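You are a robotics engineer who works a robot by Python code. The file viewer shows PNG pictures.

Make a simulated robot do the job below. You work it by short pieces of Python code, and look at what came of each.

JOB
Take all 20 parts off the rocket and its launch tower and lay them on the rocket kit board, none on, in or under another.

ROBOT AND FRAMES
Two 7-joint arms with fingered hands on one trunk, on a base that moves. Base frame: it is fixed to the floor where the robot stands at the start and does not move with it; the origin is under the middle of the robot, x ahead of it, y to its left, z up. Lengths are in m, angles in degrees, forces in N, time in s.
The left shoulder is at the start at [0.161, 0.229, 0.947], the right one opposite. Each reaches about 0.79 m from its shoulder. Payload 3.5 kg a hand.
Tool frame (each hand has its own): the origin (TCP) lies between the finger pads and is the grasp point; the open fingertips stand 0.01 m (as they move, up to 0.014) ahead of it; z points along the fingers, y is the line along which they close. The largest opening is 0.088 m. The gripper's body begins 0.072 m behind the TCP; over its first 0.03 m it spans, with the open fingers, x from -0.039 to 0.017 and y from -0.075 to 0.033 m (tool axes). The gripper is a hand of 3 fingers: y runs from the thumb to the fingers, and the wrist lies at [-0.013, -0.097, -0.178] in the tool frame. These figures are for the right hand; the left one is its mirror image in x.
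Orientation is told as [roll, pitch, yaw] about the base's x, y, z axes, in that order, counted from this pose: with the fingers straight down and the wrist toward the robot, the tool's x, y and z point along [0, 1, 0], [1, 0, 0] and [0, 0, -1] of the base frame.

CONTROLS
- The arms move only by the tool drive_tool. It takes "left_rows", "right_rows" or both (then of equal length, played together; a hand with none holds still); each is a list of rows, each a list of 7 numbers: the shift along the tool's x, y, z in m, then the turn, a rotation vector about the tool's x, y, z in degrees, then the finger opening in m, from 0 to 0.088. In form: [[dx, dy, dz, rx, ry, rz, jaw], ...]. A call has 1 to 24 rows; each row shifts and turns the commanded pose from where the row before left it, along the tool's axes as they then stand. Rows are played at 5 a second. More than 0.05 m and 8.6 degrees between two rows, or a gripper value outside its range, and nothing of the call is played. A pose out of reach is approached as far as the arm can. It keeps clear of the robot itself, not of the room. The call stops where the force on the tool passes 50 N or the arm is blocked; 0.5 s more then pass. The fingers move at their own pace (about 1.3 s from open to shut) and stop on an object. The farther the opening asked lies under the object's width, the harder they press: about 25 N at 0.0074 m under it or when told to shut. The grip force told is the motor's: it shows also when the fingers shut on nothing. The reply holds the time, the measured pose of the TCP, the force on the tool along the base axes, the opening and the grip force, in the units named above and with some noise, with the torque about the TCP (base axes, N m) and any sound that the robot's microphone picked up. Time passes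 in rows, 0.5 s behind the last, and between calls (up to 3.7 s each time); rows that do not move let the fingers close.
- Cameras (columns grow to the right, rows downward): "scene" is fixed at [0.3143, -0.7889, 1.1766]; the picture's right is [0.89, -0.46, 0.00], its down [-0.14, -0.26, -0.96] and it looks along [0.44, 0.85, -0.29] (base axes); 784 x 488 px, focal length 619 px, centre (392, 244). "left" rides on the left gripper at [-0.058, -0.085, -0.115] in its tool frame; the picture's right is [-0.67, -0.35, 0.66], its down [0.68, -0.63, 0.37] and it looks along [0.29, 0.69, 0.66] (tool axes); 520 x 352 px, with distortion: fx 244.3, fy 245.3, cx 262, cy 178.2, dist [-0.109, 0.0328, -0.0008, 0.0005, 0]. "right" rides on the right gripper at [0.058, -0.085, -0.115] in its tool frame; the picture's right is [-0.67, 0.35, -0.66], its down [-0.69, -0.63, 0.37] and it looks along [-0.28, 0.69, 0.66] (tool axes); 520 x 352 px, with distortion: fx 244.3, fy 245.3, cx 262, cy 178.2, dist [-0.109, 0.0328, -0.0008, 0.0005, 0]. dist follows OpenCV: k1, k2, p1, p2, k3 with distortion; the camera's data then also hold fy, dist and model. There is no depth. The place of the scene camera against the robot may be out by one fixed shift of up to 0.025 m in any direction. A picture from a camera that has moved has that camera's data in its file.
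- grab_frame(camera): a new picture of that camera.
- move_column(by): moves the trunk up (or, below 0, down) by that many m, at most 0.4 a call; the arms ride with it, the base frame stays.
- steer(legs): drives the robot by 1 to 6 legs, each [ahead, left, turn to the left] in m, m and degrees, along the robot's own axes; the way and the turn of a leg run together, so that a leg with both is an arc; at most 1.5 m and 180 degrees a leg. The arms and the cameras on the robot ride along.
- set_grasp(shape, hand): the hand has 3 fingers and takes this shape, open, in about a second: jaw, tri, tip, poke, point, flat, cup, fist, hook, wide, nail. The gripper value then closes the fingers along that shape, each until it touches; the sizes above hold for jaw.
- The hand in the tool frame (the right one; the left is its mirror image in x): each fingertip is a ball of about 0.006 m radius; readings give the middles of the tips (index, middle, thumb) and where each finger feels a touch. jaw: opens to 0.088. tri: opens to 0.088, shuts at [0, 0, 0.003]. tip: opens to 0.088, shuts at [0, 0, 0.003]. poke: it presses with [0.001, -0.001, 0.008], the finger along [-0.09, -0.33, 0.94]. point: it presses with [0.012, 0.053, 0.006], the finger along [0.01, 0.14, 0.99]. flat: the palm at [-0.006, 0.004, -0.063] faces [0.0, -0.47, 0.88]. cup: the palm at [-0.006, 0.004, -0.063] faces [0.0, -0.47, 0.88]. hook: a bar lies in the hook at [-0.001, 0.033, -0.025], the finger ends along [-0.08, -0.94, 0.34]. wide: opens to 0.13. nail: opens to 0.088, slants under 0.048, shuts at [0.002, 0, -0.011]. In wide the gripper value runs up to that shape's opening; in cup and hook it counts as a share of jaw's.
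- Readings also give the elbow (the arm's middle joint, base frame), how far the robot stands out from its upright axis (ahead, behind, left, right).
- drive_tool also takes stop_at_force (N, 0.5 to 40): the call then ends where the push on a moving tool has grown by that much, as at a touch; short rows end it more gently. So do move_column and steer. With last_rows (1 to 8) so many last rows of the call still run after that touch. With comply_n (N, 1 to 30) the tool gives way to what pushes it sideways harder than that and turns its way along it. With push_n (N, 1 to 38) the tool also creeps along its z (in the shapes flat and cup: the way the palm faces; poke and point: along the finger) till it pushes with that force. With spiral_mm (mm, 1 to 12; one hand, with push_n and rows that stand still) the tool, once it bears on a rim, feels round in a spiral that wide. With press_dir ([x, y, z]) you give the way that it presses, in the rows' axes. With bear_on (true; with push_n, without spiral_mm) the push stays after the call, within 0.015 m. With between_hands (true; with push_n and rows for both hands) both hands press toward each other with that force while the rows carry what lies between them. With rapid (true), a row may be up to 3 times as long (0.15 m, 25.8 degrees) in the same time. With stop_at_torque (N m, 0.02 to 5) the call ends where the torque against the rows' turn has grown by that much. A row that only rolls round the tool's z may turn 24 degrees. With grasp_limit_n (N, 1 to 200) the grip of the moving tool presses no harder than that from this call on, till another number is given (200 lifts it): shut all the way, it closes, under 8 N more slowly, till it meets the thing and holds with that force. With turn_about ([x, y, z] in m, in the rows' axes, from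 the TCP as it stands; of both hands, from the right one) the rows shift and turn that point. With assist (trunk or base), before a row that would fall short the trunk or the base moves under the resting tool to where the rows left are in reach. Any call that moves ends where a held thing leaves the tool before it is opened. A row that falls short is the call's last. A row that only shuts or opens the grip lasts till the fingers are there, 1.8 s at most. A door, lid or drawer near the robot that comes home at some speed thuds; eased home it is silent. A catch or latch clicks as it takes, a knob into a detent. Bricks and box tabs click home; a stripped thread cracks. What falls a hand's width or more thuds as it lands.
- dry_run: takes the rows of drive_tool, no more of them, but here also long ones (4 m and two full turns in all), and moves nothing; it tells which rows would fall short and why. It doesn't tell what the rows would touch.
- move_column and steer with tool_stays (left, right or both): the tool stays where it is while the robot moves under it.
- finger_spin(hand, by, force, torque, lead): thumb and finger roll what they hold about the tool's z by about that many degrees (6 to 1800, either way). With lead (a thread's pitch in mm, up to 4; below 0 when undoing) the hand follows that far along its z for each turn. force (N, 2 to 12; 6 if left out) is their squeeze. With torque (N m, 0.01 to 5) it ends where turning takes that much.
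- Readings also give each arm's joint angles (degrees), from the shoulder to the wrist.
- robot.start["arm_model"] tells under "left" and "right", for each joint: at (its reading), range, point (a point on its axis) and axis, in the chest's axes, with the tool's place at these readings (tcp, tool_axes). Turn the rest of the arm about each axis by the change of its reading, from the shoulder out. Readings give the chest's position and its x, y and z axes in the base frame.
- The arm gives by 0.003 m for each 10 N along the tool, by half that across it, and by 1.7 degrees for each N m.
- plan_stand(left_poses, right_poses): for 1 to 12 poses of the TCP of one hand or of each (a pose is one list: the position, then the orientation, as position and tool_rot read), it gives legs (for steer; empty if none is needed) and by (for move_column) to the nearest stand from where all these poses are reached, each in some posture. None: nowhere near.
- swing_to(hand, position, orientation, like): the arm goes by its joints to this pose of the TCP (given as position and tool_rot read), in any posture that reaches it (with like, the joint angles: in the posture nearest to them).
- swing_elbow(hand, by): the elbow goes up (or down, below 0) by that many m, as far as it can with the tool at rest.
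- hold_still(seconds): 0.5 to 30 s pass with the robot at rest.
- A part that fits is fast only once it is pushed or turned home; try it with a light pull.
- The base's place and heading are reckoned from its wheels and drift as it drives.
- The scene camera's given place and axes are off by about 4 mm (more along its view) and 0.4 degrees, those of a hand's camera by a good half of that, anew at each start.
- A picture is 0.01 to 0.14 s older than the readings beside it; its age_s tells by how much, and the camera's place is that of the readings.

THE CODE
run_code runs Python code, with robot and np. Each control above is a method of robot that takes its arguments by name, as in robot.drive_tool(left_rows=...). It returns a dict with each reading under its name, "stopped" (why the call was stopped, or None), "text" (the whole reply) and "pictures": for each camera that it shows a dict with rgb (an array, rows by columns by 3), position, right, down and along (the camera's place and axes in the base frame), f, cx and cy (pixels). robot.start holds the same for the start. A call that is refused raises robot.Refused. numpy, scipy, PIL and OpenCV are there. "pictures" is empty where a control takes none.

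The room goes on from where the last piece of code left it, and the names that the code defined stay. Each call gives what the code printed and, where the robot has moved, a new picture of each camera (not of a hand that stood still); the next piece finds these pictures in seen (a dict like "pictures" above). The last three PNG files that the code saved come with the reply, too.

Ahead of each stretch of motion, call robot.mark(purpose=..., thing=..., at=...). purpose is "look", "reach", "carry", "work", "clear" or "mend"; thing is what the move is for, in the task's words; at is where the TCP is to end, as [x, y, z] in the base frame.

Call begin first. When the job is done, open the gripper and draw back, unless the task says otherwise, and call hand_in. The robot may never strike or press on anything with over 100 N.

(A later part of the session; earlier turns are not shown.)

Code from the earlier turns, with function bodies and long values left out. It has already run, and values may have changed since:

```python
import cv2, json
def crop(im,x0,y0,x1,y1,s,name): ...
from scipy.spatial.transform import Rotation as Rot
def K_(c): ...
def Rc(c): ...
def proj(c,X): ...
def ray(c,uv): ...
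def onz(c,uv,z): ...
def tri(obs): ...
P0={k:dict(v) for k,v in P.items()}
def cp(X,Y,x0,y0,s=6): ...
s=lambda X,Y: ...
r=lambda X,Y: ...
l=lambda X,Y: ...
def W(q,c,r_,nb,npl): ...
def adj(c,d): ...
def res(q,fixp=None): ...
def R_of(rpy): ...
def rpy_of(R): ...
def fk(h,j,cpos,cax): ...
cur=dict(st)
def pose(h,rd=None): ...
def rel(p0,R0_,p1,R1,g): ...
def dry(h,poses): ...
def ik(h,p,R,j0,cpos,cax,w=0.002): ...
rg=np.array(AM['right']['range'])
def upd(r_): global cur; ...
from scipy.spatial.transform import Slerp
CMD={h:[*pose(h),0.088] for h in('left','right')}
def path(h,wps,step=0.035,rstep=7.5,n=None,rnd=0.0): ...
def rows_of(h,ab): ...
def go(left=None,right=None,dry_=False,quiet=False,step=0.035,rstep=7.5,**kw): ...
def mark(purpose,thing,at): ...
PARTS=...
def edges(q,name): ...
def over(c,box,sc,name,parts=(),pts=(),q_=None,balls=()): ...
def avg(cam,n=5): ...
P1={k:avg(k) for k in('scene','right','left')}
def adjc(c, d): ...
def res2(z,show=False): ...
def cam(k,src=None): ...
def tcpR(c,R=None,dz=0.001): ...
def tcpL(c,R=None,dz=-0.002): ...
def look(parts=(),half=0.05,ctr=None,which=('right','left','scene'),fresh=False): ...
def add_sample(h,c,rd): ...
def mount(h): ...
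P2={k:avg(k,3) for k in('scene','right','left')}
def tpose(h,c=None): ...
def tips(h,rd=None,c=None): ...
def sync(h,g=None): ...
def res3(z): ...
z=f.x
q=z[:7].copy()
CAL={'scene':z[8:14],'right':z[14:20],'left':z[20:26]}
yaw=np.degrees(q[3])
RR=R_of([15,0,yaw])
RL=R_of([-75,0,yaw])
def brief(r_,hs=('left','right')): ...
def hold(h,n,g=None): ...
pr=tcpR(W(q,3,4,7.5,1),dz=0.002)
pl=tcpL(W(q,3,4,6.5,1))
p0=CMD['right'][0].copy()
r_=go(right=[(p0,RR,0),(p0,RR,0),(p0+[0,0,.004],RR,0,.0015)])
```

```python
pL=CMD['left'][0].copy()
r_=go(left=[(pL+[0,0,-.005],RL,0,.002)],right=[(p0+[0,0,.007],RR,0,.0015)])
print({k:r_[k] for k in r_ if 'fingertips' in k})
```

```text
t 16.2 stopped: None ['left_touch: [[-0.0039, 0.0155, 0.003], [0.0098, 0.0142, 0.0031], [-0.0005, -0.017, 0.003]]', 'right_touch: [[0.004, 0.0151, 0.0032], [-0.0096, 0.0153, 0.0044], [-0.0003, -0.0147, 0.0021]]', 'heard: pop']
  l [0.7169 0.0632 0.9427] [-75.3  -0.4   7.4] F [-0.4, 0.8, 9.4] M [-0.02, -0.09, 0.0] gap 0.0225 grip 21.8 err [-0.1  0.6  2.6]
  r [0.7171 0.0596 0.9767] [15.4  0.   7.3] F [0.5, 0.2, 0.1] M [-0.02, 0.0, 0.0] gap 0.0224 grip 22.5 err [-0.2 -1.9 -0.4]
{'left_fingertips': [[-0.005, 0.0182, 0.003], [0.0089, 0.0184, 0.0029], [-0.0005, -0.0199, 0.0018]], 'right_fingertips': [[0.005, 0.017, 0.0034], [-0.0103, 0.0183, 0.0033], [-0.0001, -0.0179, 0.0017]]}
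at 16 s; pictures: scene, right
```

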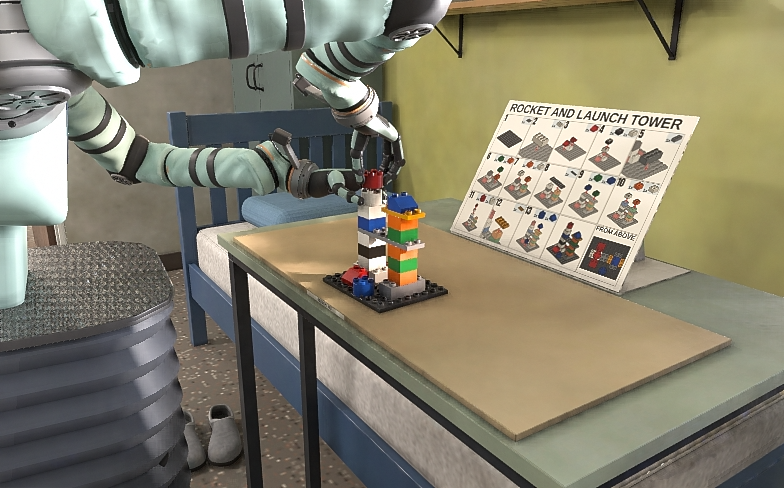

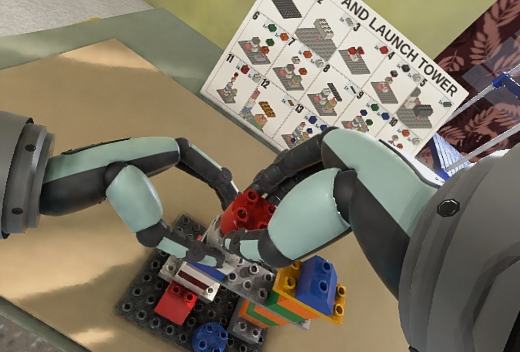

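```python
SC=cam('scene',P0); ZB=q[2]-q[6]
bc={n:onz(SC,uv,ZB) for n,uv in dict(NR=(516,436),FR=(731,338),NL=(232,236)).items()}; print(bc,ZB)
cpos=np.array(cur['chest position']);cax=cur['chest axes']
ea=np.array([np.sin(q[3]),-np.cos(q[3]),0]); eb=np.array([np.cos(q[3]),np.sin(q[3]),0]); O=np.r_[q[:2],ZB]
for b in(-.04,.025,.09,.155,.21):
    j=np.array(cur['right_joint angles']); s_=''
    for a in(-.05,0,.05,.10,.14,.19,.24,.29,.34):
        p=O+ea*a+eb*b+[0,0,.012]
        j,e,m=ik('right',p,RR,j,cpos,cax); s_+=f' ({p[0]:.2f},{p[1]:.2f}):{m:3.0f}{"!" if e>.01 else " "}j{np.argmin(np.minimum(j-rg[:,0],rg[:,1]-j))+1} el{j[3]:.0f}'
    print(b,s_)
```

```text
{'NR': array([ 0.65423544, -0.37998399,  0.81053079]), 'FR': array([ 1.03084612, -0.33864359,  0.81053079]), 'NL': array([0.57930869, 0.41676814, 0.81053079])} 0.8105307850557759
-0.04  (0.68,0.07):  3 j5 el98 (0.68,0.02):  0!j5 el104 (0.69,-0.03):  0!j5 el107 (0.69,-0.08):  0!j5 el110 (0.70,-0.12):  0 j5 el112 (0.71,-0.16):  6 j5 el111 (0.71,-0.21): 15 j5 el109 (0.72,-0.26): 25 j5 el105 (0.73,-0.31): 41 j5 el100
0.025  (0.74,0.08): 14 j5 el83 (0.75,0.03): 10 j5 el89 (0.75,-0.02):  9 j5 el93 (0.76,-0.07): 10 j5 el95 (0.76,-0.11): 13 j5 el96 (0.77,-0.16): 19 j5 el95 (0.78,-0.21): 28 j5 el93 (0.78,-0.26): 43 j5 el89 (0.79,-0.31): 19 j7 el84
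0.09  (0.80,0.09): 33 j5 el61 (0.81,0.04): 29 j5 el69 (0.82,-0.01): 28 j5 el73 (0.82,-0.06): 29 j5 el76 (0.83,-0.10): 33 j5 el77 (0.83,-0.15): 42 j5 el76 (0.84,-0.20): 38 j7 el74 (0.85,-0.25): 15 j7 el69 (0.85,-0.30):  0!j7 el65
0.155  (0.87,0.10): 12!j4 el14 (0.88,0.05): 33 j2 el36 (0.88,-0.00): 38 j7 el44 (0.89,-0.05): 34 j7 el48 (0.89,-0.09): 26 j7 el50 (0.90,-0.14): 14 j7 el49 (0.91,-0.19):  0!j7 el46 (0.91,-0.24):  0!j7 el49 (0.92,-0.29):  0!j7 el51
0.21  (0.92,0.11):  9!j4 el11 (0.93,0.06):  9!j4 el11 (0.94,0.01):  2!j7 el11 (0.94,-0.04):  0!j7 el17 (0.95,-0.08):  0!j7 el23 (0.95,-0.13):  0!j7 el29 (0.96,-0.18):  0!j7 el34 (0.97,-0.23):  0!j7 el38 (0.97,-0.28):  0!j7 el41
at 16 s; pictures: none, as the robot has not moved
```

```python
def spot(a,b): return O+ea*a+eb*b
def Rz(d): return Rot.from_euler('z',d,degrees=True).as_matrix()
from scipy.interpolate import PchipInterpolator
def curve(h,pts,R1,g,v=0.04,vend=0.008,vstart=0.012,R_t=(0.0,1.0),g_t=(0.0,0.4)):
    """smooth path through pts with eased speed -> list of one-row waypoints"""
    P_=np.array([CMD[h][0]]+[np.array(p,float) for p in pts]); s_=np.r_[0,np.cumsum(np.linalg.norm(np.diff(P_,axis=0),axis=1)+1e-6)]
    f_=PchipInterpolator(s_,P_); u=np.linspace(0,s_[-1],400); X=f_(u); L=np.r_[0,np.cumsum(np.linalg.norm(np.diff(X,axis=0),axis=1))]
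    vv=np.minimum(v,np.minimum(vstart+0.6*L,vend+0.55*(L[-1]-L))); T=np.r_[0,np.cumsum(np.diff(L)/((vv[1:]+vv[:-1])/2))]
    ang=np.degrees(Rot.from_matrix(CMD[h][1].T@R1).magnitude())
    n=max(int(np.ceil(T[-1])),int(np.ceil(ang/8/(R_t[1]-R_t[0]))),1); sl=Slerp([0,1],Rot.from_matrix([CMD[h][1],R1])); out=[]; g0=CMD[h][2]
    for i in range(1,n+1):
        t=i/n; p=f_(np.interp(t*T[-1],T,u)); out.append((p,sl(np.clip((t-R_t[0])/(R_t[1]-R_t[0]),0,1)).as_matrix(),g if t>=g_t[0] else g0,0.0499))
    return out
def pad(w,n): return w+[w[-1]]*(n-len(w))
def both(left,right,**kw):
    n=max(len(left),len(right)); return go(left=pad(left,n),right=pad(right,n),rstep=8.5,**kw)
def heard(r_): return [l_ for l_ in r_['text'].split('\n') if l_.startswith('heard')]
def chk(h,wps):
    j=np.array(cur[h+'_joint angles']); cpos=np.array(cur['chest position']); out=[]
    for w in wps:
        j,e,m=ik(h,w[0],w[1],j,cpos,cur['chest axes']); out.append(round(m) if e<.01 else '!')
    return out
# height of TCP over the held part's underside
hz=0.969-W(q,3,4,7,1)[2]; print(hz)
S=spot(.195,.15); Rp=Rz(-8)@RR; pS=S+[0,0,hz]
c=CMD['right'][0]
wr=curve('right',[c+[0,0,.012],W(q,7,7.5,8,1)+[0,0,.02],pS+[-.01,.015,.06],pS+[0,0,.006]],Rp,0)
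pl=tcpL(W(q,3,4,5.5,1))
wl=[(CMD['left'][0]+[0,0,.002],RL,.048)]*3+[(pl,RL,.048,.008)]
print(len(wr),chk('right',wr[::3]+wr[-1:]))
mark('carry','red round nose brick',pS)
r_=go(left=wl[:3]+[(pl+[0,0,.01],RL,.048),(pl+[0,0,.003],RL,.048)]+[(pl,RL,.048)]*(len(wr)-5),right=wr,rstep=8.5)
r_=go(right=[(pS+[0,0,-.005],Rp,0,.002)],stop_at_force=2.5)
```

```text
0.01308048270397133
12 [32, 40, 46, 42, 42]
t 19.7 stopped: None ['right_touch: [[0.0038, 0.0147, 0.0025], [-0.0081, 0.0155, 0.0034], [-0.0008, -0.0158, 0.0016]]']
  l [0.7167 0.0622 0.9251] [-75.1   0.1   7.4] F [0.9, -0.5, -0.8] M [0.0, -0.02, 0.0] gap 0.0468 grip 0.2 err [-0.3 -0.4 -0.9]
  r [ 0.894  -0.1458  0.8273] [15.1 -0.4 -0.8] F [-0.7, -0.5, 0.6] M [-0.01, -0.03, -0.04] gap 0.0226 grip 22.5 err [-1.  -0.4 -2.3]
t 21.6 stopped: stopped in row 6 (right hand): the force on the tool changed by as much as was asked; the commanded pose now lies on the row's line, as far along as the tool got ['right_touch: [[0.0038, 0.0148, 0.0029], [-0.0073, 0.0145, 0.0034], [0.0013, -0.0152, 0.0022]]', "stopped in row 6 (right hand): the force on the tool changed by as much as was asked; the commanded pose now lies on the row's line, as far along as the tool got"]
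  l [0.7167 0.0622 0.9251] [-75.1   0.1   7.4] F [-0.9, -0.7, -0.1] M [0.0, 0.04, 0.0] gap 0.0468 grip 0.1 err [-0.3 -0.4 -0.8]
  r [ 0.8935 -0.1489  0.8223] [15.  -0.3 -0.8] F [0.0, 0.8, 0.6] M [-0.02, -0.02, 0.04] gap 0.0227 grip 22.1 err [0. 0. 0.]
at 22 s; pictures: scene, right, left
```

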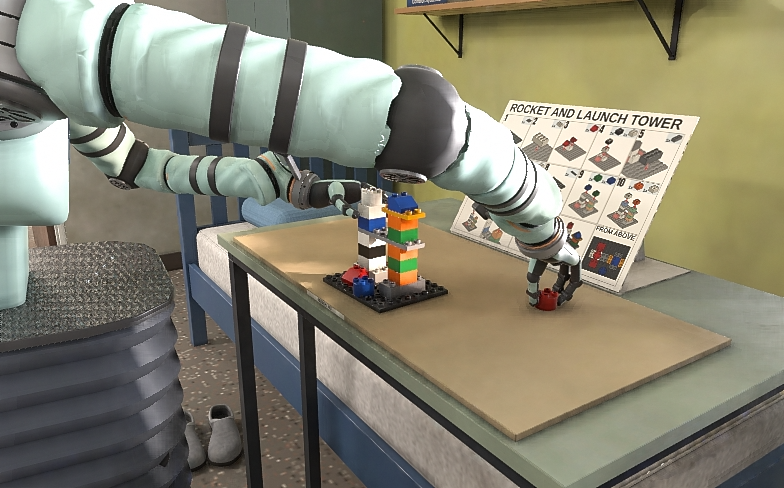

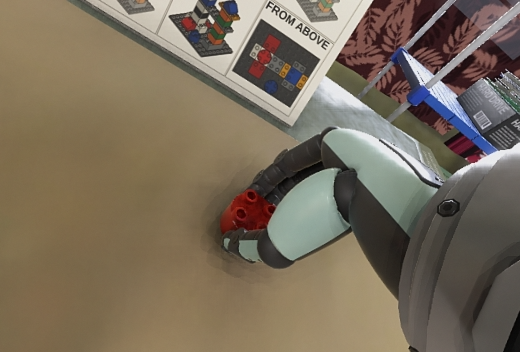

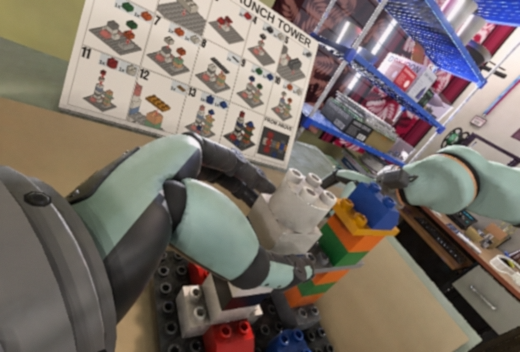

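```python
from scipy.ndimage import map_coordinates
from scipy.optimize import minimize
LEFTON=set(PARTS)-{'redround'}; HS=z[7]
def studs():
    out=[]
    for c_ in range(10):
        for r_ in range(8):
            top=(0,0,True)
            for n in LEFTON:
                c0,c1,r0,r1,nb,npl,k=PARTS[n]
                if n!='base' and c0<=c_<c1 and r0<=r_<r1:
                    t=(nb,npl+1) if k=='p' else (nb+1,npl)
                    ok=not((n=='slope' and c_==8) or (n=='rednear' and r_==1) or (n=='redfar' and r_==6))
                    if t[0]*3+t[1]>top[0]*3+top[1]: top=(*t,ok)
            if top[2]: out.append((c_+.5,r_+.5,top[0],top[1]))
    return out
def track(cams=('right','left'),src=None,rngm=0.008,verbose=True):
    ST=np.array(studs()); cs=[adjc(src[k] if src else robot.grab_frame(camera=k)['pictures'][k],CAL[k]) for k in cams]
    G=[cv2.GaussianBlur(np.log(c['rgb'].max(2).astype(np.float32)+15),(0,0),.5) for c in cs]
    a=np.linspace(0,2*np.pi,10,endpoint=False); ring=np.c_[np.cos(a),np.sin(a),0*a]
    offs=np.r_[ring*.0039,ring[::2]*.001]
    def score(d):
        qq=q.copy();qq[0]+=d[0];qq[1]+=d[1];qq[3]+=d[2]/.07
        e1=np.array([np.sin(qq[3]),-np.cos(qq[3]),0]); e2=np.array([np.cos(qq[3]),np.sin(qq[3]),0])
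        X=qq[:3]+np.outer(ST[:,0]-5,e1)*qq[4]+np.outer(ST[:,1]-4,e2)*qq[4]+np.outer(ST[:,2]*qq[5]+ST[:,3]*qq[6]+HS,[0,0,1])
        XX=(X[:,None]+offs).reshape(-1,3); s_=0
        for c,g in zip(cs,G):
            uv=proj(c,XX); v=map_coordinates(g,[uv[:,1],uv[:,0]],order=1,mode='nearest').reshape(len(X),-1)
            s_+=np.clip(np.percentile(v[:,:10],35,axis=1)-v[:,10:].mean(1),0,.6).sum()
        return -s_
    gr=np.arange(-rngm,rngm+1e-6,.002)
    best=min(((x,y,t) for x in gr for y in gr for t in(-.006,-.003,0,.003,.006)),key=score)
    m=minimize(score,best,method='Nelder-Mead',options=dict(initial_simplex=np.array(best)+np.r_[np.zeros((1,3)),np.eye(3)*.001],xatol=5e-5,fatol=1e-3))
    qq=q.copy();qq[0]+=m.x[0];qq[1]+=m.x[1];qq[3]+=m.x[2]/.07
    if verbose: print('track',cams,(m.x[:2]*1000).round(1),np.degrees(m.x[2]/.07).round(2),'score',round(-m.fun,1),'at0',round(-score([0,0,0]),1))
    return qq
LEFTON.add('redround'); track(('right',),P2);track(('left',),P2);track(('right',),P1); LEFTON.discard('redround')
track(('left',))
pr=tcpR(W(q,3,4,6.5,1),dz=0.002); c=CMD['right'][0]
mark('clear','red round nose brick',c+[0,0,.04])
r_=go(right=[(c,CMD['right'][1],.046)]*2+[(c+[0,0,.012],CMD['right'][1],.048)],quiet=True)
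mark('reach','white round brick of the rocket',pr)
wr=curve('right',[c+[-.005,.005,.06],W(q,7,7.5,8,1)+[0,0,.03],pr+[0,0,.032],pr+[0,0,.018]],RR,.05,vstart=.025)
r_=go(right=wr,rstep=8.5)
qn=track(); track(('right',))
```

```text
track ('right',) [ 0. -0.] 0.01 score 20.9 at0 20.9
track ('left',) [-0.1 -0.3] -0.08 score 13.2 at0 13.0
track ('right',) [-0.9 -0.8] -0.24 score 24.3 at0 21.6
track ('left',) [-2.   0.6] 1.61 score 13.4 at0 4.0
t 26.6 stopped: None []
  l [0.7167 0.0627 0.9251] [-75.1   0.1   7.4] F [-0.3, 0.2, -0.1] M [0.02, -0.01, 0.0] gap 0.0468 grip 0.1 err [-0.3  0.1 -0.8]
  r [0.7165 0.0642 0.9691] [15.4 -0.   7.5] F [-0.3, -0.2, 0.7] M [0.01, -0.03, 0.01] gap 0.0498 grip 0.0 err [-0.8  3.6  0. ]
track ('right', 'left') [-1.9  1.1] 1.56 score 33.4 at0 12.7
track ('right',) [-1.5  1.7] 1.53 score 23.0 at0 8.8
at 27 s; pictures: scene, right
```

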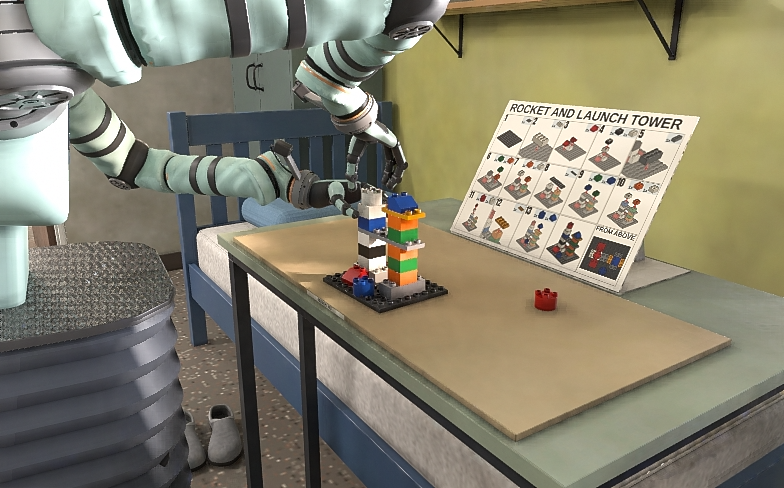

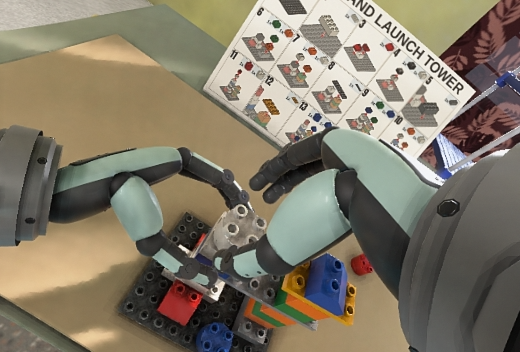

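```python
def setq(qn):
    global q,yaw,RR,RL
    q=qn.copy(); yaw=np.degrees(q[3]); RR=R_of([15,0,yaw]); RL=R_of([LROLL,0,yaw])
LROLL=-75; setq(qn)
def nudge(h,k=0.5):
    p,R=tpose(h); CMD[h][0]=CMD[h][0]+k*(p-CMD[h][0])
    CMD[h][1]=Rot.from_rotvec(k*Rot.from_matrix(R@CMD[h][1].T).as_rotvec()).as_matrix()@CMD[h][1]
nudge('right',.85); nudge('left',.5)
def grip2(name,pr,pl,Rr=None,Rl=None,lim=24):
    Rr=RR if Rr is None else Rr; Rl=RL if Rl is None else Rl
    gr=CMD['right'][2]; gl=CMD['left'][2]; c=CMD['right'][0]
    mark('reach',name,pr)
    wr=[(c+(pr-c)*t,Rr,gr) for t in(.5,.85,1)]+[(pr,Rr,0)]*3
    wl=[(pl,Rl,gl)]+[(pl,Rl,0)]*5
    r_=go(left=wl,right=wr,grasp_limit_n=lim)
    return r_
def pull(name,down=.005,up=.011,h='right'):
    o='left' if h=='right' else 'right'
    pR,Rr,_=CMD[h]; pL,Rl,_=CMD[o]
    mark('work',name+', pull it off',pR+[0,0,up])
    fd=[.4,.8,1,1,1,1]; fu=[0,.12,.3,.5,.75,1]
    r_=go(**{o:[(pL-[0,0,down*f_],Rl,CMD[o][2]) for f_ in fd],h:[(pR+[0,0,up*f_],Rr,0) for f_ in fu]})
    return r_
r_=grip2('white round brick of the rocket',tcpR(W(q,3,4,6.5,1),dz=0.002),tcpL(W(q,3,4,5.5,1)))
gz=tpose('right')[0][2]
if r_['left_finger_gap']>.018 and r_['right_finger_gap']>.018 and np.abs(r_['right_force']).max()<6:
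    r_=pull('white round brick')
```

```text
t 29.7 stopped: None ['left_mean force: [0.42, -0.3, 0.38]', 'left_touch: [[-0.0053, 0.0143, 0.0032], [0.0086, 0.0153, 0.0028], [0.0006, -0.0178, 0.0026]]', 'right_mean force: [-0.34, 0.48, 0.06]', 'right_touch: [[0.0038, 0.0137, 0.0031], [-0.0083, 0.0141, 0.0029], [0.0, -0.0164, 0.0016]]']
  l [0.7145 0.0639 0.9242] [-75.2   0.1   9. ] F [1.0, -1.5, -0.2] M [-0.01, 0.0, 0.0] gap 0.022 grip 24.0 err [ 0.2  0.3 -1.8]
  r [0.7154 0.0606 0.9504] [15.1  0.3  8.8] F [-1.1, 2.1, 0.5] M [0.02, -0.02, 0.04] gap 0.0225 grip 23.8 err [ 0.8 -0.9 -0.7]
t 31.9 stopped: None ['left_touch: [[-0.0065, 0.0146, 0.0029], [0.0092, 0.0151, 0.0032], [-0.0009, -0.0174, 0.0023]]', 'right_touch: [[0.0032, 0.0146, 0.0035], [-0.0082, 0.0135, 0.0029], [-0.0011, -0.0155, 0.0016]]', 'heard: pop']
  l [0.715  0.0645 0.9228] [-75.2  -0.1   8.9] F [1.0, -0.8, 6.2] M [-0.02, -0.05, -0.03] gap 0.0213 grip 24.5 err [0.7 1.  1.9]
  r [0.7165 0.0589 0.9612] [15.1  0.2  8.8] F [0.0, 0.2, 0.9] M [0.02, 0.01, 0.0] gap 0.0224 grip 24.2 err [ 1.9 -2.5 -0.8]
at 32 s; pictures: scene, right, left
```

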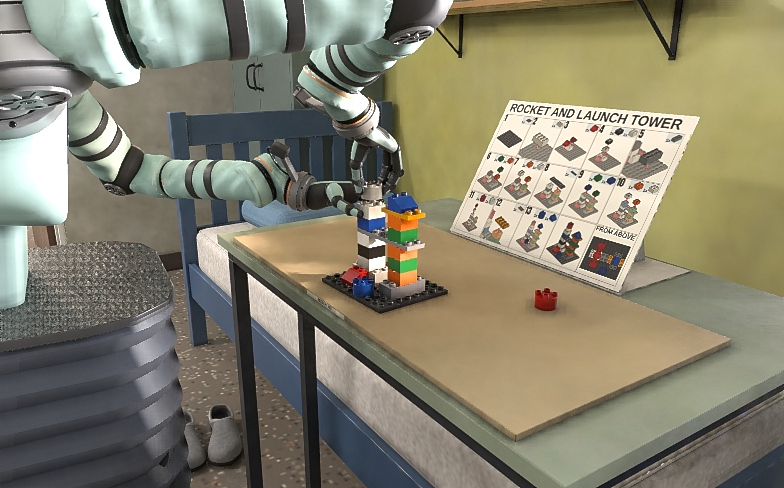

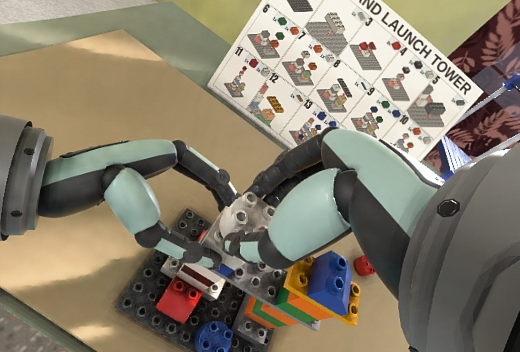

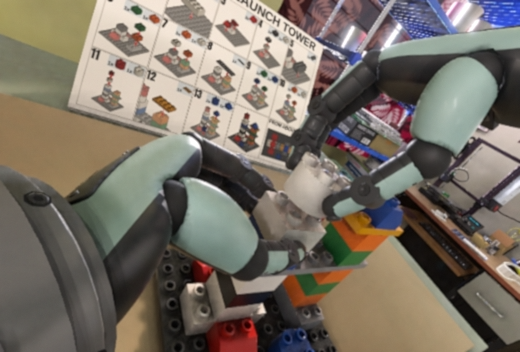

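```python
PLACED={'redround':spot(.195,.15)}
def carry(name,part,S,hz,via,dyaw=0,lw=None,h='right',off=np.zeros(3),rise=.012):
    o='left' if h=='right' else 'right'
    Rp=Rz(dyaw)@CMD[h][1]; pS=S+[0,0,hz-.0008]+off; c=CMD[h][0]
    d=(c-pS)*[1,1,0]; d/=np.linalg.norm(d)
    wr=curve(h,[c+[0,0,rise]]+list(via)+[pS+d*.015+[0,0,.05],pS+[0,0,.02],pS],Rp,0,vend=.003,R_t=(.15,.8))
    m=chk(h,wr[1::3]+wr[-1:]); print(len(wr),m)
    assert '!' not in m
    mark('carry',name,pS)
    if lw: r_=go(**{o:pad(lw,len(wr)),h:pad(wr,len(lw))},rstep=8.5)
    else: r_=go(**{h:wr},rstep=8.5)
    LEFTON.discard(part); PLACED[part]=S
    return r_
def leave(name,nxt,ph,Rn,via,g=.05,gopen=.046,h='right',lw=None):
    o='left' if h=='right' else 'right'
    c,R,_=CMD[h]
    mark('clear',name,c+[0,0,.03])
    r_=go(**{h:[(c,R,gopen),(c+[0,0,.001],R,gopen)]},quiet=True)
    mark('reach',nxt,ph)
    d=(ph-c)*[1,1,0]; d/=np.linalg.norm(d)
    wr=curve(h,[c+[0,0,.022],c+d*.015+[0,0,.058]]+list(via)+[ph+[0,0,.014],ph],Rn,g,vstart=.012,R_t=(.2,.9),g_t=(.3,1))
    wr=[(w[0],w[1],w[2] if i>=3 else gopen,w[3]) for i,w in enumerate(wr)]
    if lw: return go(**{o:pad(lw,len(wr)),h:pad(wr,len(lw))},rstep=8.5)
    return go(**{h:wr},rstep=8.5)
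def slide_down(pl,Rl=None,g=.048):
    Rl=RL if Rl is None else Rl; c,R,_=CMD['left']; c=c+[0,0,.003]
    sl=Slerp([0,1],Rot.from_matrix([R,Rl]))
    return [(c,R,g)]*3+[(c+(pl-c)*t,sl(t).as_matrix(),g) for t in(.2,.5,.8,1)]
hz=gz-W(q,3,4,6,1)[2]; print(hz)
r_=carry('white round brick','whiteround',spot(.279,.085),hz,[W(q,7.5,7,8,1)+[0,0,.018]],dyaw=-12,lw=slide_down(tcpL(W(q,3,4,4.5,1))))
```

```text
0.013535244460234463
15 [33, 39, 39, 42, 39, 39]
t 35.7 stopped: None ['right_touch: [[0.0031, 0.0141, 0.0034], [-0.0078, 0.0138, 0.0033], [-0.0007, -0.0156, 0.002]]']
  l [0.7156 0.0622 0.9061] [-75.1   0.1   9. ] F [1.2, -0.3, -0.2] M [-0.01, 0.0, -0.02] gap 0.0483 grip 0.1 err [ 1.3 -1.3 -0.7]
  r [ 0.8418 -0.2409  0.8226] [14.9 -0.1 -3.3] F [0.7, -0.8, 1.2] M [-0.01, -0.03, -0.02] gap 0.0224 grip 23.9 err [ 0.5 -4.  -0.7]
at 36 s; pictures: scene, right, left
```

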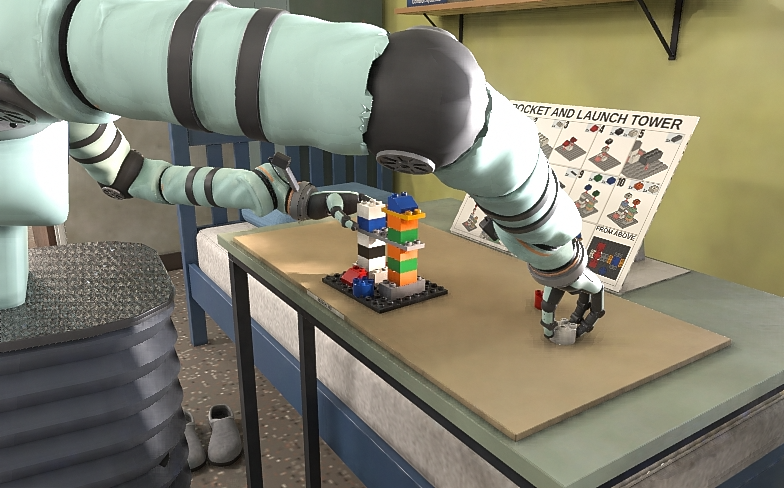

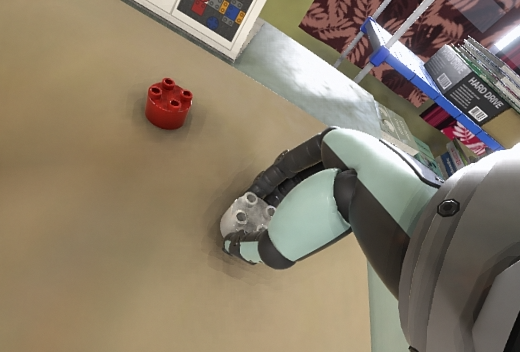

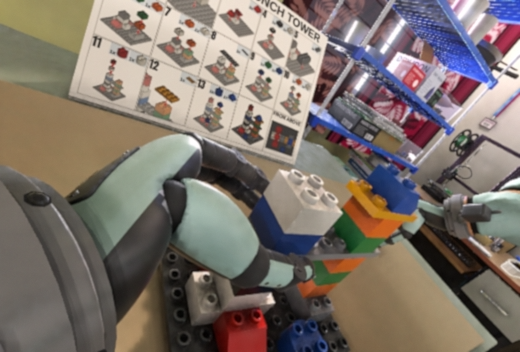

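```python
def ok2(r_): return r_['left_finger_gap']>.018 and r_['right_finger_gap']>.018 and np.abs(r_['right_force']).max()<6 and not r_['stopped']
pr=tcpR(W(q,3,4,5.5,1),dz=0.002)
r_=leave('white round brick','upper white brick of the rocket',pr+[0,0,.018],RR,[W(q,7.5,7,8,1)+[0,0,.025],W(q,4,4.5,8,1)+[0,0,.012]])
setq(track()); nudge('right',.5); nudge('left',.5)
r_=grip2('upper white brick of the rocket',tcpR(W(q,3,4,5.5,1),dz=0.002),tcpL(W(q,3,4,4.5,1)))
gz=tpose('right')[0][2]
if ok2(r_): r_=pull('upper white brick')
```

```text
t 41.3 stopped: None []
  l [0.7155 0.0638 0.9061] [-75.2   0.    9.1] F [-0.7, -0.1, -0.1] M [-0.01, -0.02, 0.0] gap 0.0483 grip 0.0 err [ 1.2  0.3 -0.8]
  r [0.7165 0.0595 0.9507] [14.7  0.2  8.8] F [0.3, -0.1, -0.9] M [-0.01, 0.0, 0.04] gap 0.0492 grip 0.1 err [ 1.9 -2.   0.7]
track ('right', 'left') [-1.2 -1.9] 0.36 score 33.5 at0 9.2
t 44.1 stopped: None ['left_mean force: [0.96, 0.2, -0.23]', 'left_touch: [[-0.0058, 0.0137, 0.0031], [0.009, 0.0139, 0.0036], [0.0002, -0.0179, 0.0031]]', 'right_mean force: [-0.91, 0.16, 0.28]', 'right_touch: [[0.0023, 0.0141, 0.0033], [-0.0094, 0.0138, 0.0034], [0.0, -0.0169, 0.0016]]']
  l [0.7129 0.0603 0.9058] [-75.1   0.2   8.9] F [0.4, 0.9, 0.5] M [-0.02, 0.07, 0.02] gap 0.0215 grip 23.9 err [ 0.  -1.3 -1. ]
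  r [0.7138 0.0576 0.9336] [14.9  0.   9.1] F [-1.2, -0.3, 0.2] M [-0.01, -0.03, 0.04] gap 0.023 grip 23.8 err [ 0.6 -1.9  1.7]
t 45.8 stopped: None ['left_touch: [[-0.0066, 0.0145, 0.0035], [0.0091, 0.0139, 0.0031], [-0.0022, -0.0172, 0.002]]', 'right_touch: [[0.0035, 0.0142, 0.0031], [-0.0101, 0.0134, 0.0034], [0.0001, -0.0176, 0.0014]]', 'heard: pop']
  l [0.7129 0.0613 0.9051] [-75.5  -0.1   9. ] F [0.7, 1.7, 7.0] M [0.02, -0.02, 0.01] gap 0.0216 grip 23.9 err [ 0.  -0.3  3.3]
  r [0.7136 0.0591 0.9434] [15.   0.1  9. ] F [-0.3, -0.3, -0.3] M [-0.01, -0.06, 0.01] gap 0.022 grip 24.3 err [ 0.4 -0.4  0.5]
at 46 s; pictures: scene, right, left
```

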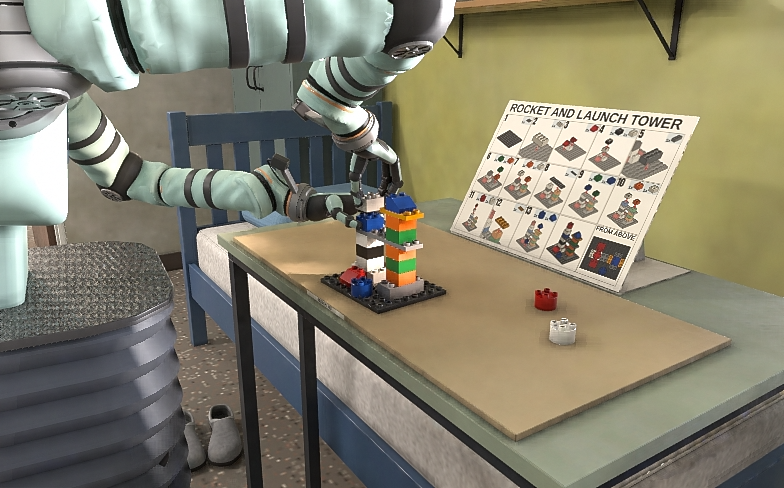

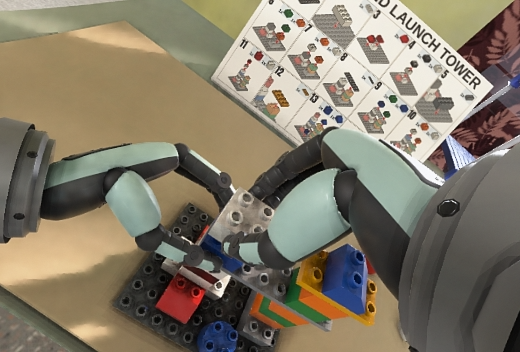

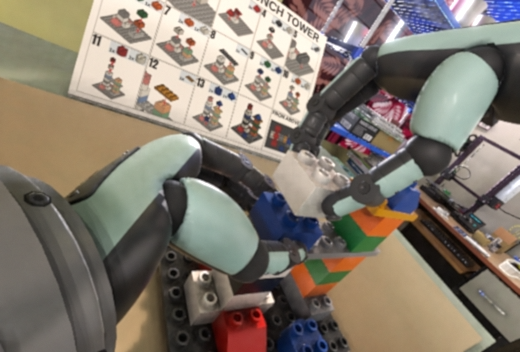

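```python
def tcpR(c,R=None,dz=0.001): R=RR if R is None else R; return c+[0,0,dz]-R@np.array([-0.001,-0.0015,0.0025])
def tcpL(c,R=None,dz=-0.002): R=RL if R is None else R; return c+[0,0,dz]-R@np.array([0.0,-0.0015,0.0025])
hz=gz-W(q,3,4,5,1)[2]; print(hz)
LEFTON.discard('white6'); qn=track(); setq(qn)
r_=carry('upper white brick','white6',spot(.228,.085),hz,[W(q,4,4.5,8,1)+[0,0,.005],W(q,7.5,7,8,1)+[0,0,.018]],dyaw=-6,lw=slide_down(tcpL(W(q,3,4,4,.5),dz=-.0035)))
```

```text
0.015889726639284896
track ('right', 'left') [-3.  -0.3] 0.15 score 33.5 at0 2.6
14 [30, 40, 40, 42, 40, 40]
t 49.7 stopped: None ['right_touch: [[0.0031, 0.0138, 0.0033], [-0.0103, 0.0151, 0.0028], [-0.0011, -0.0171, 0.0016]]']
  l [0.711  0.0612 0.8929] [-75.    0.1   9.5] F [-0.1, 1.1, 0.1] M [-0.01, 0.01, -0.01] gap 0.0491 grip 0.0 err [-0.3 -0.3  0.1]
  r [ 0.8349 -0.1876  0.8267] [14.8  0.   3.1] F [1.0, 0.2, 0.1] M [0.03, -0.01, 0.04] gap 0.0212 grip 23.7 err [ 0.2 -1.2  1.1]
at 50 s; pictures: scene, right, left
```

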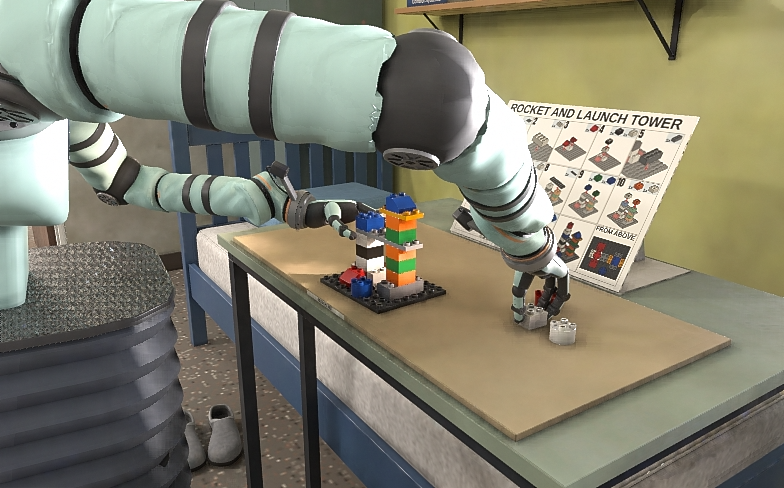

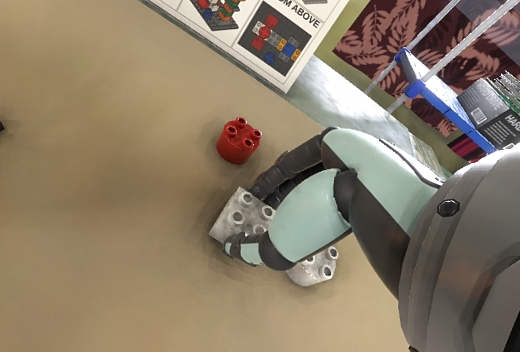

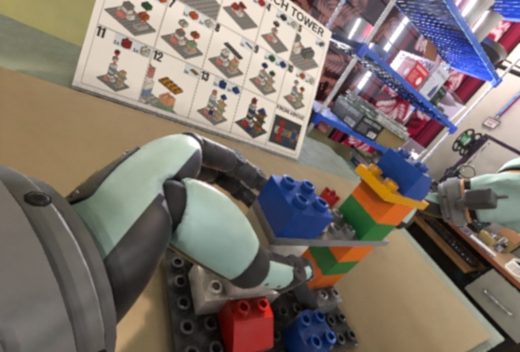

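```python
ZB=0.8095; O[2]=ZB
def leave(name,nxt,ph,Rn,via,g=.05,gopen=.046,h='right',lw=None,hz=None):
    o='left' if h=='right' else 'right'
    c,R,_=CMD[h]; pre=[]
    if hz is not None and cur[h+'_force'][2]<1.2:
        dz=tpose(h)[0][2]-hz-ZB+.0007
        if dz>.0008: c=c-[0,0,min(dz,.004)]; pre=[(c,R,0)]*2; print('ease down',round(dz*1000,1))
    if pre: go(**{h:pre},quiet=True)
    mark('clear',name,c+[0,0,.03])
    r_=go(**{h:[(c,R,gopen),(c+[0,0,.001],R,gopen)]},quiet=True)
    mark('reach',nxt,ph)
    d=(ph-c)*[1,1,0]; d/=np.linalg.norm(d)
    wr=curve(h,[c+[0,0,.022],c+d*.015+[0,0,.058]]+list(via)+[ph+[0,0,.014],ph],Rn,g,vstart=.012,R_t=(.2,.9),g_t=(.3,1))
    wr=[(w[0],w[1],w[2] if i>=3 else gopen,w[3]) for i,w in enumerate(wr)]
    if lw: return go(**{o:pad(lw,len(wr)),h:pad(wr,len(lw))},rstep=8.5)
    return go(**{h:wr},rstep=8.5)
R8=R_of([8,0,yaw]); pr=tcpR(W(q,3,4,4.5,1),R8,dz=0.002)
r_=leave('upper white brick','blue brick of the rocket',pr+[0,0,.018],R8,[W(q,7.5,7,8,1)+[0,0,.022],W(q,3.3,4.5,8,1)+[0,0,.0]],hz=hz)
setq(track()); nudge('right',.5); nudge('left',.5); R8=R_of([8,0,yaw])
r_=grip2('blue brick of the rocket',tcpR(W(q,3,4,4.5,1),R8,dz=0.002),tcpL(W(q,3,4,4,.5),dz=-.0038),Rr=R8)
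gz=tpose('right')[0][2]; print(tips('left').round(4),W(q,3,4,4,0),W(q,3,4,4,1))
if ok2(r_): r_=pull('blue brick')
```

```text
ease down 2.0
t 55.5 stopped: None []
  l [0.7103 0.0616 0.8921] [-75.2   0.2   9.5] F [-0.1, 0.7, 1.1] M [0.04, 0.02, 0.0] gap 0.0491 grip 0.0 err [-0.9  0.1 -0.8]
  r [0.7148 0.0603 0.9307] [8.  0.  9.2] F [0.9, 0.3, -0.4] M [0.0, -0.02, 0.03] gap 0.0499 grip 0.0 err [ 3.3  0.5 -0.1]
track ('right', 'left') [0.1 0.4] -0.07 score 32.8 at0 32.2
t 58.6 stopped: None ['left_mean force: [-0.54, 0.5, 0.14]', 'left_touch: [[-0.0033, 0.0142, 0.0023], [0.009, 0.0141, 0.0032], [-0.0002, -0.0174, 0.0025]]', 'right_mean force: [0.42, -0.19, 0.02]', 'right_touch: [[0.0037, 0.0144, 0.0033], [-0.0089, 0.0156, 0.0021], [-0.0001, -0.0169, 0.0024]]']
  l [0.7111 0.0624 0.892 ] [-74.9  -0.1   9.4] F [-0.1, -0.5, 0.3] M [0.01, -0.04, -0.02] gap 0.0223 grip 24.3 err [-0.3  0.5 -0.6]
  r [0.7126 0.0597 0.9143] [8.  0.1 9.1] F [-0.2, 0.3, 0.1] M [0.01, 0.01, 0.0] gap 0.0224 grip 24.2 err [ 0.9 -0.5  1.5]
[[0.7283 0.0614 0.8956]
 [0.7291 0.0643 0.8822]
 [0.6909 0.056  0.8918]] [0.71031109 0.05926903 0.89276989] [0.71031109 0.05926903 0.8986511 ]
t 60.2 stopped: None ['left_touch: [[-0.0038, 0.0139, 0.0032], [0.0092, 0.0143, 0.003], [-0.0007, -0.0169, 0.0016]]', 'right_touch: [[0.0056, 0.0157, 0.0031], [-0.0095, 0.0146, 0.0034], [0.0014, -0.0169, 0.002]]', 'heard: pop']
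  l [0.7117 0.0624 0.8916] [-75.   -0.4   9.5] F [-0.3, 0.0, 6.5] M [0.0, -0.15, 0.0] gap 0.0223 grip 24.2 err [0.3 0.5 4. ]
  r [0.71   0.0599 0.926 ] [8.1 0.1 9.1] F [-0.8, 0.1, 0.6] M [0.01, 0.0, -0.02] gap 0.0217 grip 24.1 err [-1.7 -0.2  2.2]
at 60 s; pictures: scene, right, left
```

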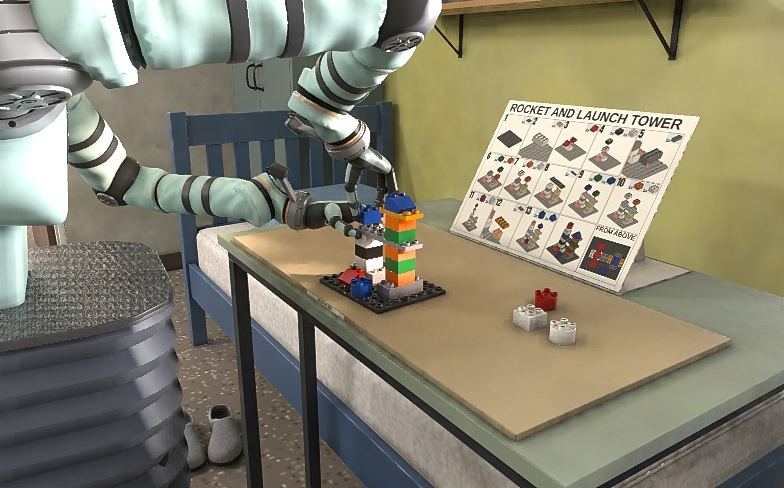

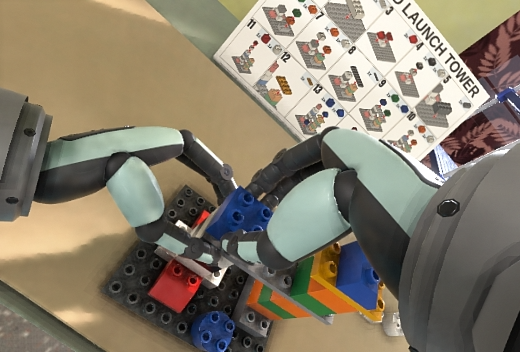

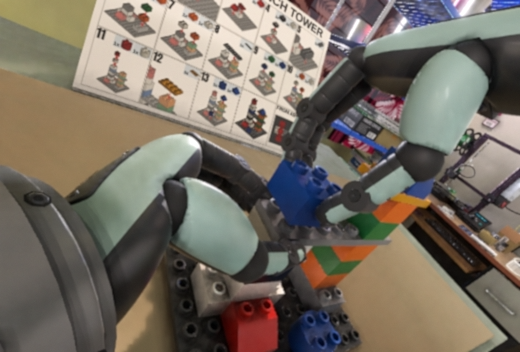

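```python
hz=gz-W(q,3,4,4,1)[2]; print(hz)
LEFTON.discard('blue5'); setq(track())
pl=tcpL(W(q,7.7,4,6,1.5),dz=-.0038); c=CMD['left'][0]+[0,0,.004]
mid=np.r_[c[:2],pl[2]+.004]
lw=[(c,RL,.052)]*5+curve('left',[c+[0,0,.02],mid-RL[:,2]*[1,1,0]*-.012,pl+[0,0,.001]-RL[:,2]*[1,1,0]*.02,pl],RL,.052,v=.022,vend=.005)
print(len(lw),chk('left',lw[4::2]))
r_=carry('blue brick','blue5',spot(.178,.085),hz,[W(q,3.3,4.5,8,1)+[0,0,.003],W(q,7.5,7.5,8,1)+[0,0,.02]],dyaw=-2,lw=lw)
look(['yellow','slope','bridge'],ctr=pl,which=('left','scene'),half=.09)
```

```text
0.01561795602468985
track ('right', 'left') [-0.9  0.4] 0.67 score 30.8 at0 21.0
12 [37, 33, 33, 35]
14 [31, 41, 35, 33, 30, 30]
t 63.9 stopped: None ['right_touch: [[0.0054, 0.0148, 0.0032], [-0.0084, 0.0146, 0.0028], [0.001, -0.0175, 0.0022]]']
  l [ 0.7235 -0.0108  0.9365] [-74.9  -0.1   9.9] F [0.8, 0.3, 0.3] M [0.0, 0.02, 0.04] gap 0.0516 grip 0.1 err [ 0.6 -0.  -0.1]
  r [ 0.8281 -0.1389  0.8238] [ 7.7 -0.   7.1] F [-0.8, -0.9, 1.6] M [0.01, -0.05, 0.0] gap 0.0216 grip 23.8 err [-0.3 -2.1 -0.5]
at 64 s; pictures: scene, right, left, a.png
```

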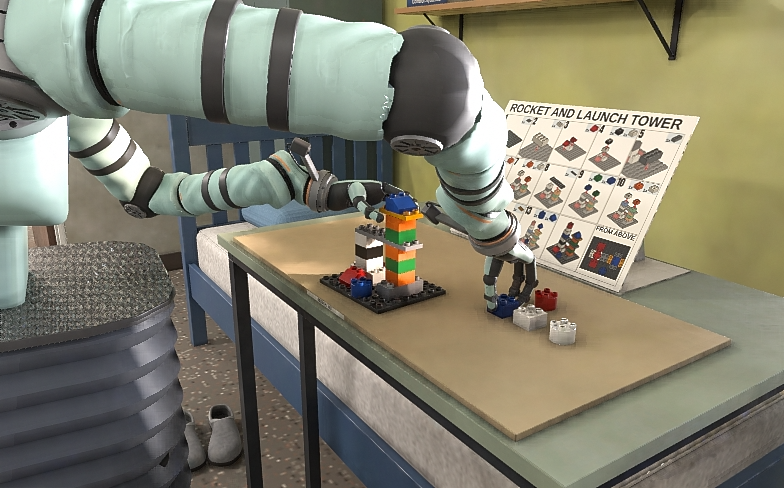

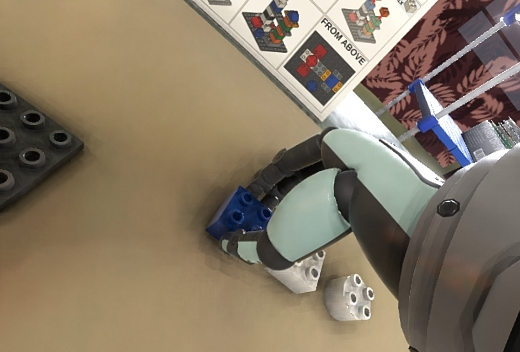

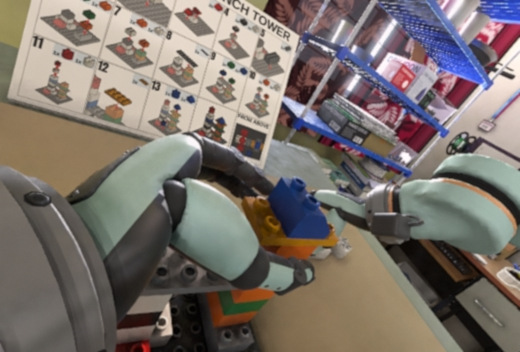

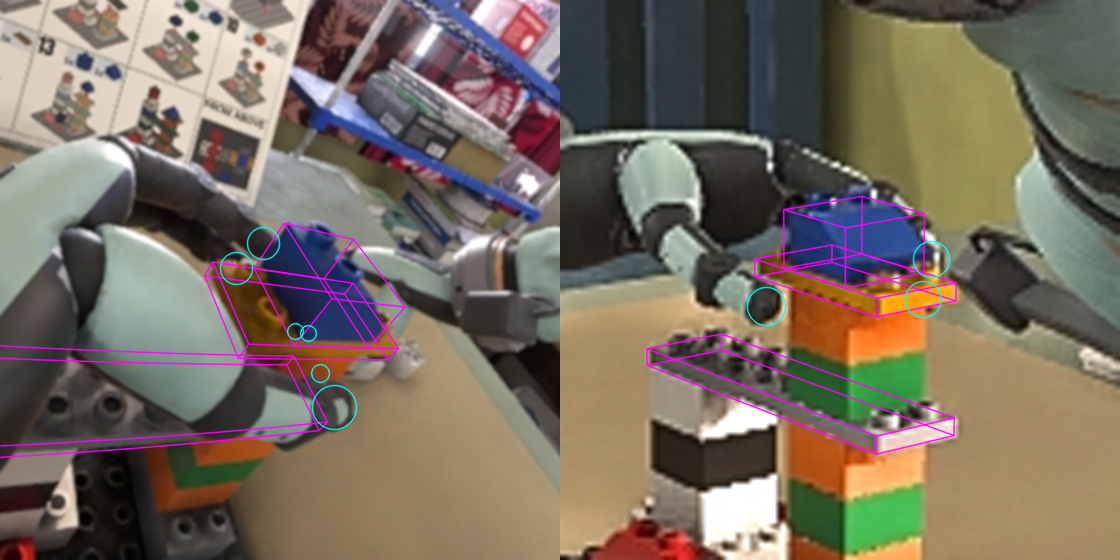

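```python
SPH=[((.058,-.085,-.115),.022),((.035,-.085,-.135),.02),((-.011,-.025,-.09),.03),((-.012,-.05,-.12),.036),((-.013,-.075,-.15),.04),((-.013,-.097,-.178),.045),((-.003,0.005,-.075),.022),((-.003,.025,-.06),.021)]
def spheres(h,p,R):
    m=np.array([1,1,1] if h=='right' else [-1,1,1])
    return np.array([p+R@(np.array(c)*m) for c,r in SPH]),np.array([r for c,r in SPH])
def boxd(X,n):
    c0,c1,r0,r1,nb,npl,k=PARTS[n]; top=(nb,npl+1) if k=='p' else (nb+1,npl)
    e1=np.array([np.sin(q[3]),-np.cos(q[3]),0]); e2=np.array([np.cos(q[3]),np.sin(q[3]),0]); D=X-q[:3]
    L=np.c_[D@e1+5*q[4],D@e2+4*q[4],D[:,2]]; lo=np.array([c0*q[4],r0*q[4],nb*q[5]+npl*q[6]]); hi=np.array([c1*q[4],r1*q[4],top[0]*q[5]+top[1]*q[6]+.005])
    return np.linalg.norm(np.maximum(0,np.maximum(lo-L,L-hi)),axis=1)
def clear(h,wps,other=None,skip=()):
    o='left' if h=='right' else 'right'; best=(9,);bo=(9,)
    for i,w in enumerate(wps):
        X,r=spheres(h,w[0],w[1])
        for n in LEFTON-set(skip):
            d=boxd(X,n)-r
            if d.min()<best[0]: best=(round(d.min(),3),n,int(d.argmin()),i)
        d=X[:,2]-r-ZB
        if d.min()<best[0]: best=(round(d.min(),3),'board',int(d.argmin()),i)
        wo=other[min(i,len(other)-1)] if other else CMD[o]
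        Y,ro=spheres(o,wo[0],wo[1]); d=np.linalg.norm(X[:,None]-Y,axis=2)-r[:,None]-ro
        if d.min()<bo[0]: bo=(round(d.min(),3),'hand',[int(v) for v in np.unravel_index(d.argmin(),d.shape)],i)
    return best,bo
_go=go
def go(left=None,right=None,minc=0.002,**kw):
    for h,w,o in(('left',left,right),('right',right,left)):
        if w and len(w)>6:
            b,bo=clear(h,w,o); print('  clearance',h,b,bo); assert b[0]>minc and bo[0]>minc
    return _go(left=left,right=right,**kw)
print(clear('right',[CMD['right']]),clear('left',[CMD['left']]))
pr=tcpR(W(q,7.75,4,6.5,2),dz=0.002); print(clear('right',[(pr,RR)]))
r_=leave('blue brick','blue roof slope of the tower',pr+[0,0,.02],RR,[W(q,10,6.5,8,1)+[0,0,.01]],hz=hz)
setq(track()); nudge('right',.5); nudge('left',.5)
r_=grip2('blue roof slope of the tower',tcpR(W(q,7.75,4,6.5,2),dz=0.0015),tcpL(W(q,7.7,4,6,1.5),dz=-.0036))
gz=tpose('right')[0][2]; print(tips('left').round(4),W(q,8,4,6,1),W(q,8,4,6,2),tips('right').round(4))
if ok2(r_): r_=pull('blue roof slope')
```

```text
((np.float64(0.036), 'yellow', 0, 0), (np.float64(0.115), 'hand', [0, 7], 0)) ((np.float64(0.015), 'yellow', 7, 0), (np.float64(0.115), 'hand', [7, 0], 0))
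((np.float64(0.028), 'slope', 7, 0), (np.float64(0.051), 'hand', [0, 0], 0))
  clearance right (np.float64(0.038), 'yellow', 0, 0) (np.float64(0.065), 'hand', [0, 0], 9)
t 69.0 stopped: None []
  l [ 0.7236 -0.0106  0.9365] [-74.9  -0.    9.9] F [-0.5, -0.5, 0.3] M [0.03, 0.0, 0.01] gap 0.0516 grip 0.0 err [ 0.7  0.2 -0.1]
  r [ 0.7215 -0.0159  0.9763] [14.8  0.1  9.7] F [0.0, 0.3, -0.5] M [-0.01, 0.01, 0.01] gap 0.0492 grip 0.1 err [-2.  -2.2 -0.6]
track ('right', 'left') [-0. -2.] 0.59 score 27.6 at0 9.0
t 71.8 stopped: None ['left_mean force: [-2.44, 0.34, 0.17]', 'left_touch: [[-0.0041, 0.0154, 0.0028], [0.009, 0.015, 0.0033], [0.0003, -0.0175, 0.0018]]', 'right_mean force: [2.18, -0.02, 1.27]', 'right_touch: [[0.0054, 0.015, 0.0033], [-0.0094, 0.0146, 0.0035], [0.0, -0.0168, 0.0023]]']
  l [ 0.7227 -0.0121  0.9366] [-75.   -0.   10.4] F [-1.7, 1.3, 0.7] M [0.02, 0.0, 0.01] gap 0.0232 grip 24.3 err [-0.7  0.7 -0.2]
  r [ 0.724  -0.016   0.9564] [14.8 -0.  10.6] F [2.4, -0.1, -0.8] M [0.0, -0.04, -0.05] gap 0.0261 grip 24.2 err [ 0.1 -0.5 -0. ]
[[ 0.7414 -0.0125  0.9412]
 [ 0.7409 -0.0086  0.9274]
 [ 0.7039 -0.0178  0.9364]] [ 0.72319153 -0.02003046  0.93683004] [ 0.72319153 -0.02003046  0.94271126] [[ 0.741  -0.0077  0.9534]
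 [ 0.743  -0.0202  0.9507]
 [ 0.7035 -0.0194  0.9547]]
t 74.3 stopped: None ['left_touch: [[-0.0047, 0.0153, 0.0023], [0.0082, 0.016, 0.0027], [-0.0011, -0.0171, 0.0018]]', 'right_touch: [[0.0058, 0.0149, 0.0037], [-0.0088, 0.0153, 0.0038], [-0.0009, -0.018, 0.0017]]', 'heard: pop, pop']
  l [ 0.7226 -0.0136  0.9341] [-75.1  -0.3  10.4] F [1.1, 1.5, 5.9] M [0.01, -0.07, 0.02] gap 0.0242 grip 24.0 err [-0.7 -0.8  2.3]
  r [ 0.7244 -0.0147  0.9677] [14.8  0.1 10.6] F [0.2, 0.4, -0.9] M [0.07, -0.01, 0.03] gap 0.0219 grip 24.0 err [0.5 0.9 0.3]
at 74 s; pictures: scene, right, left
```

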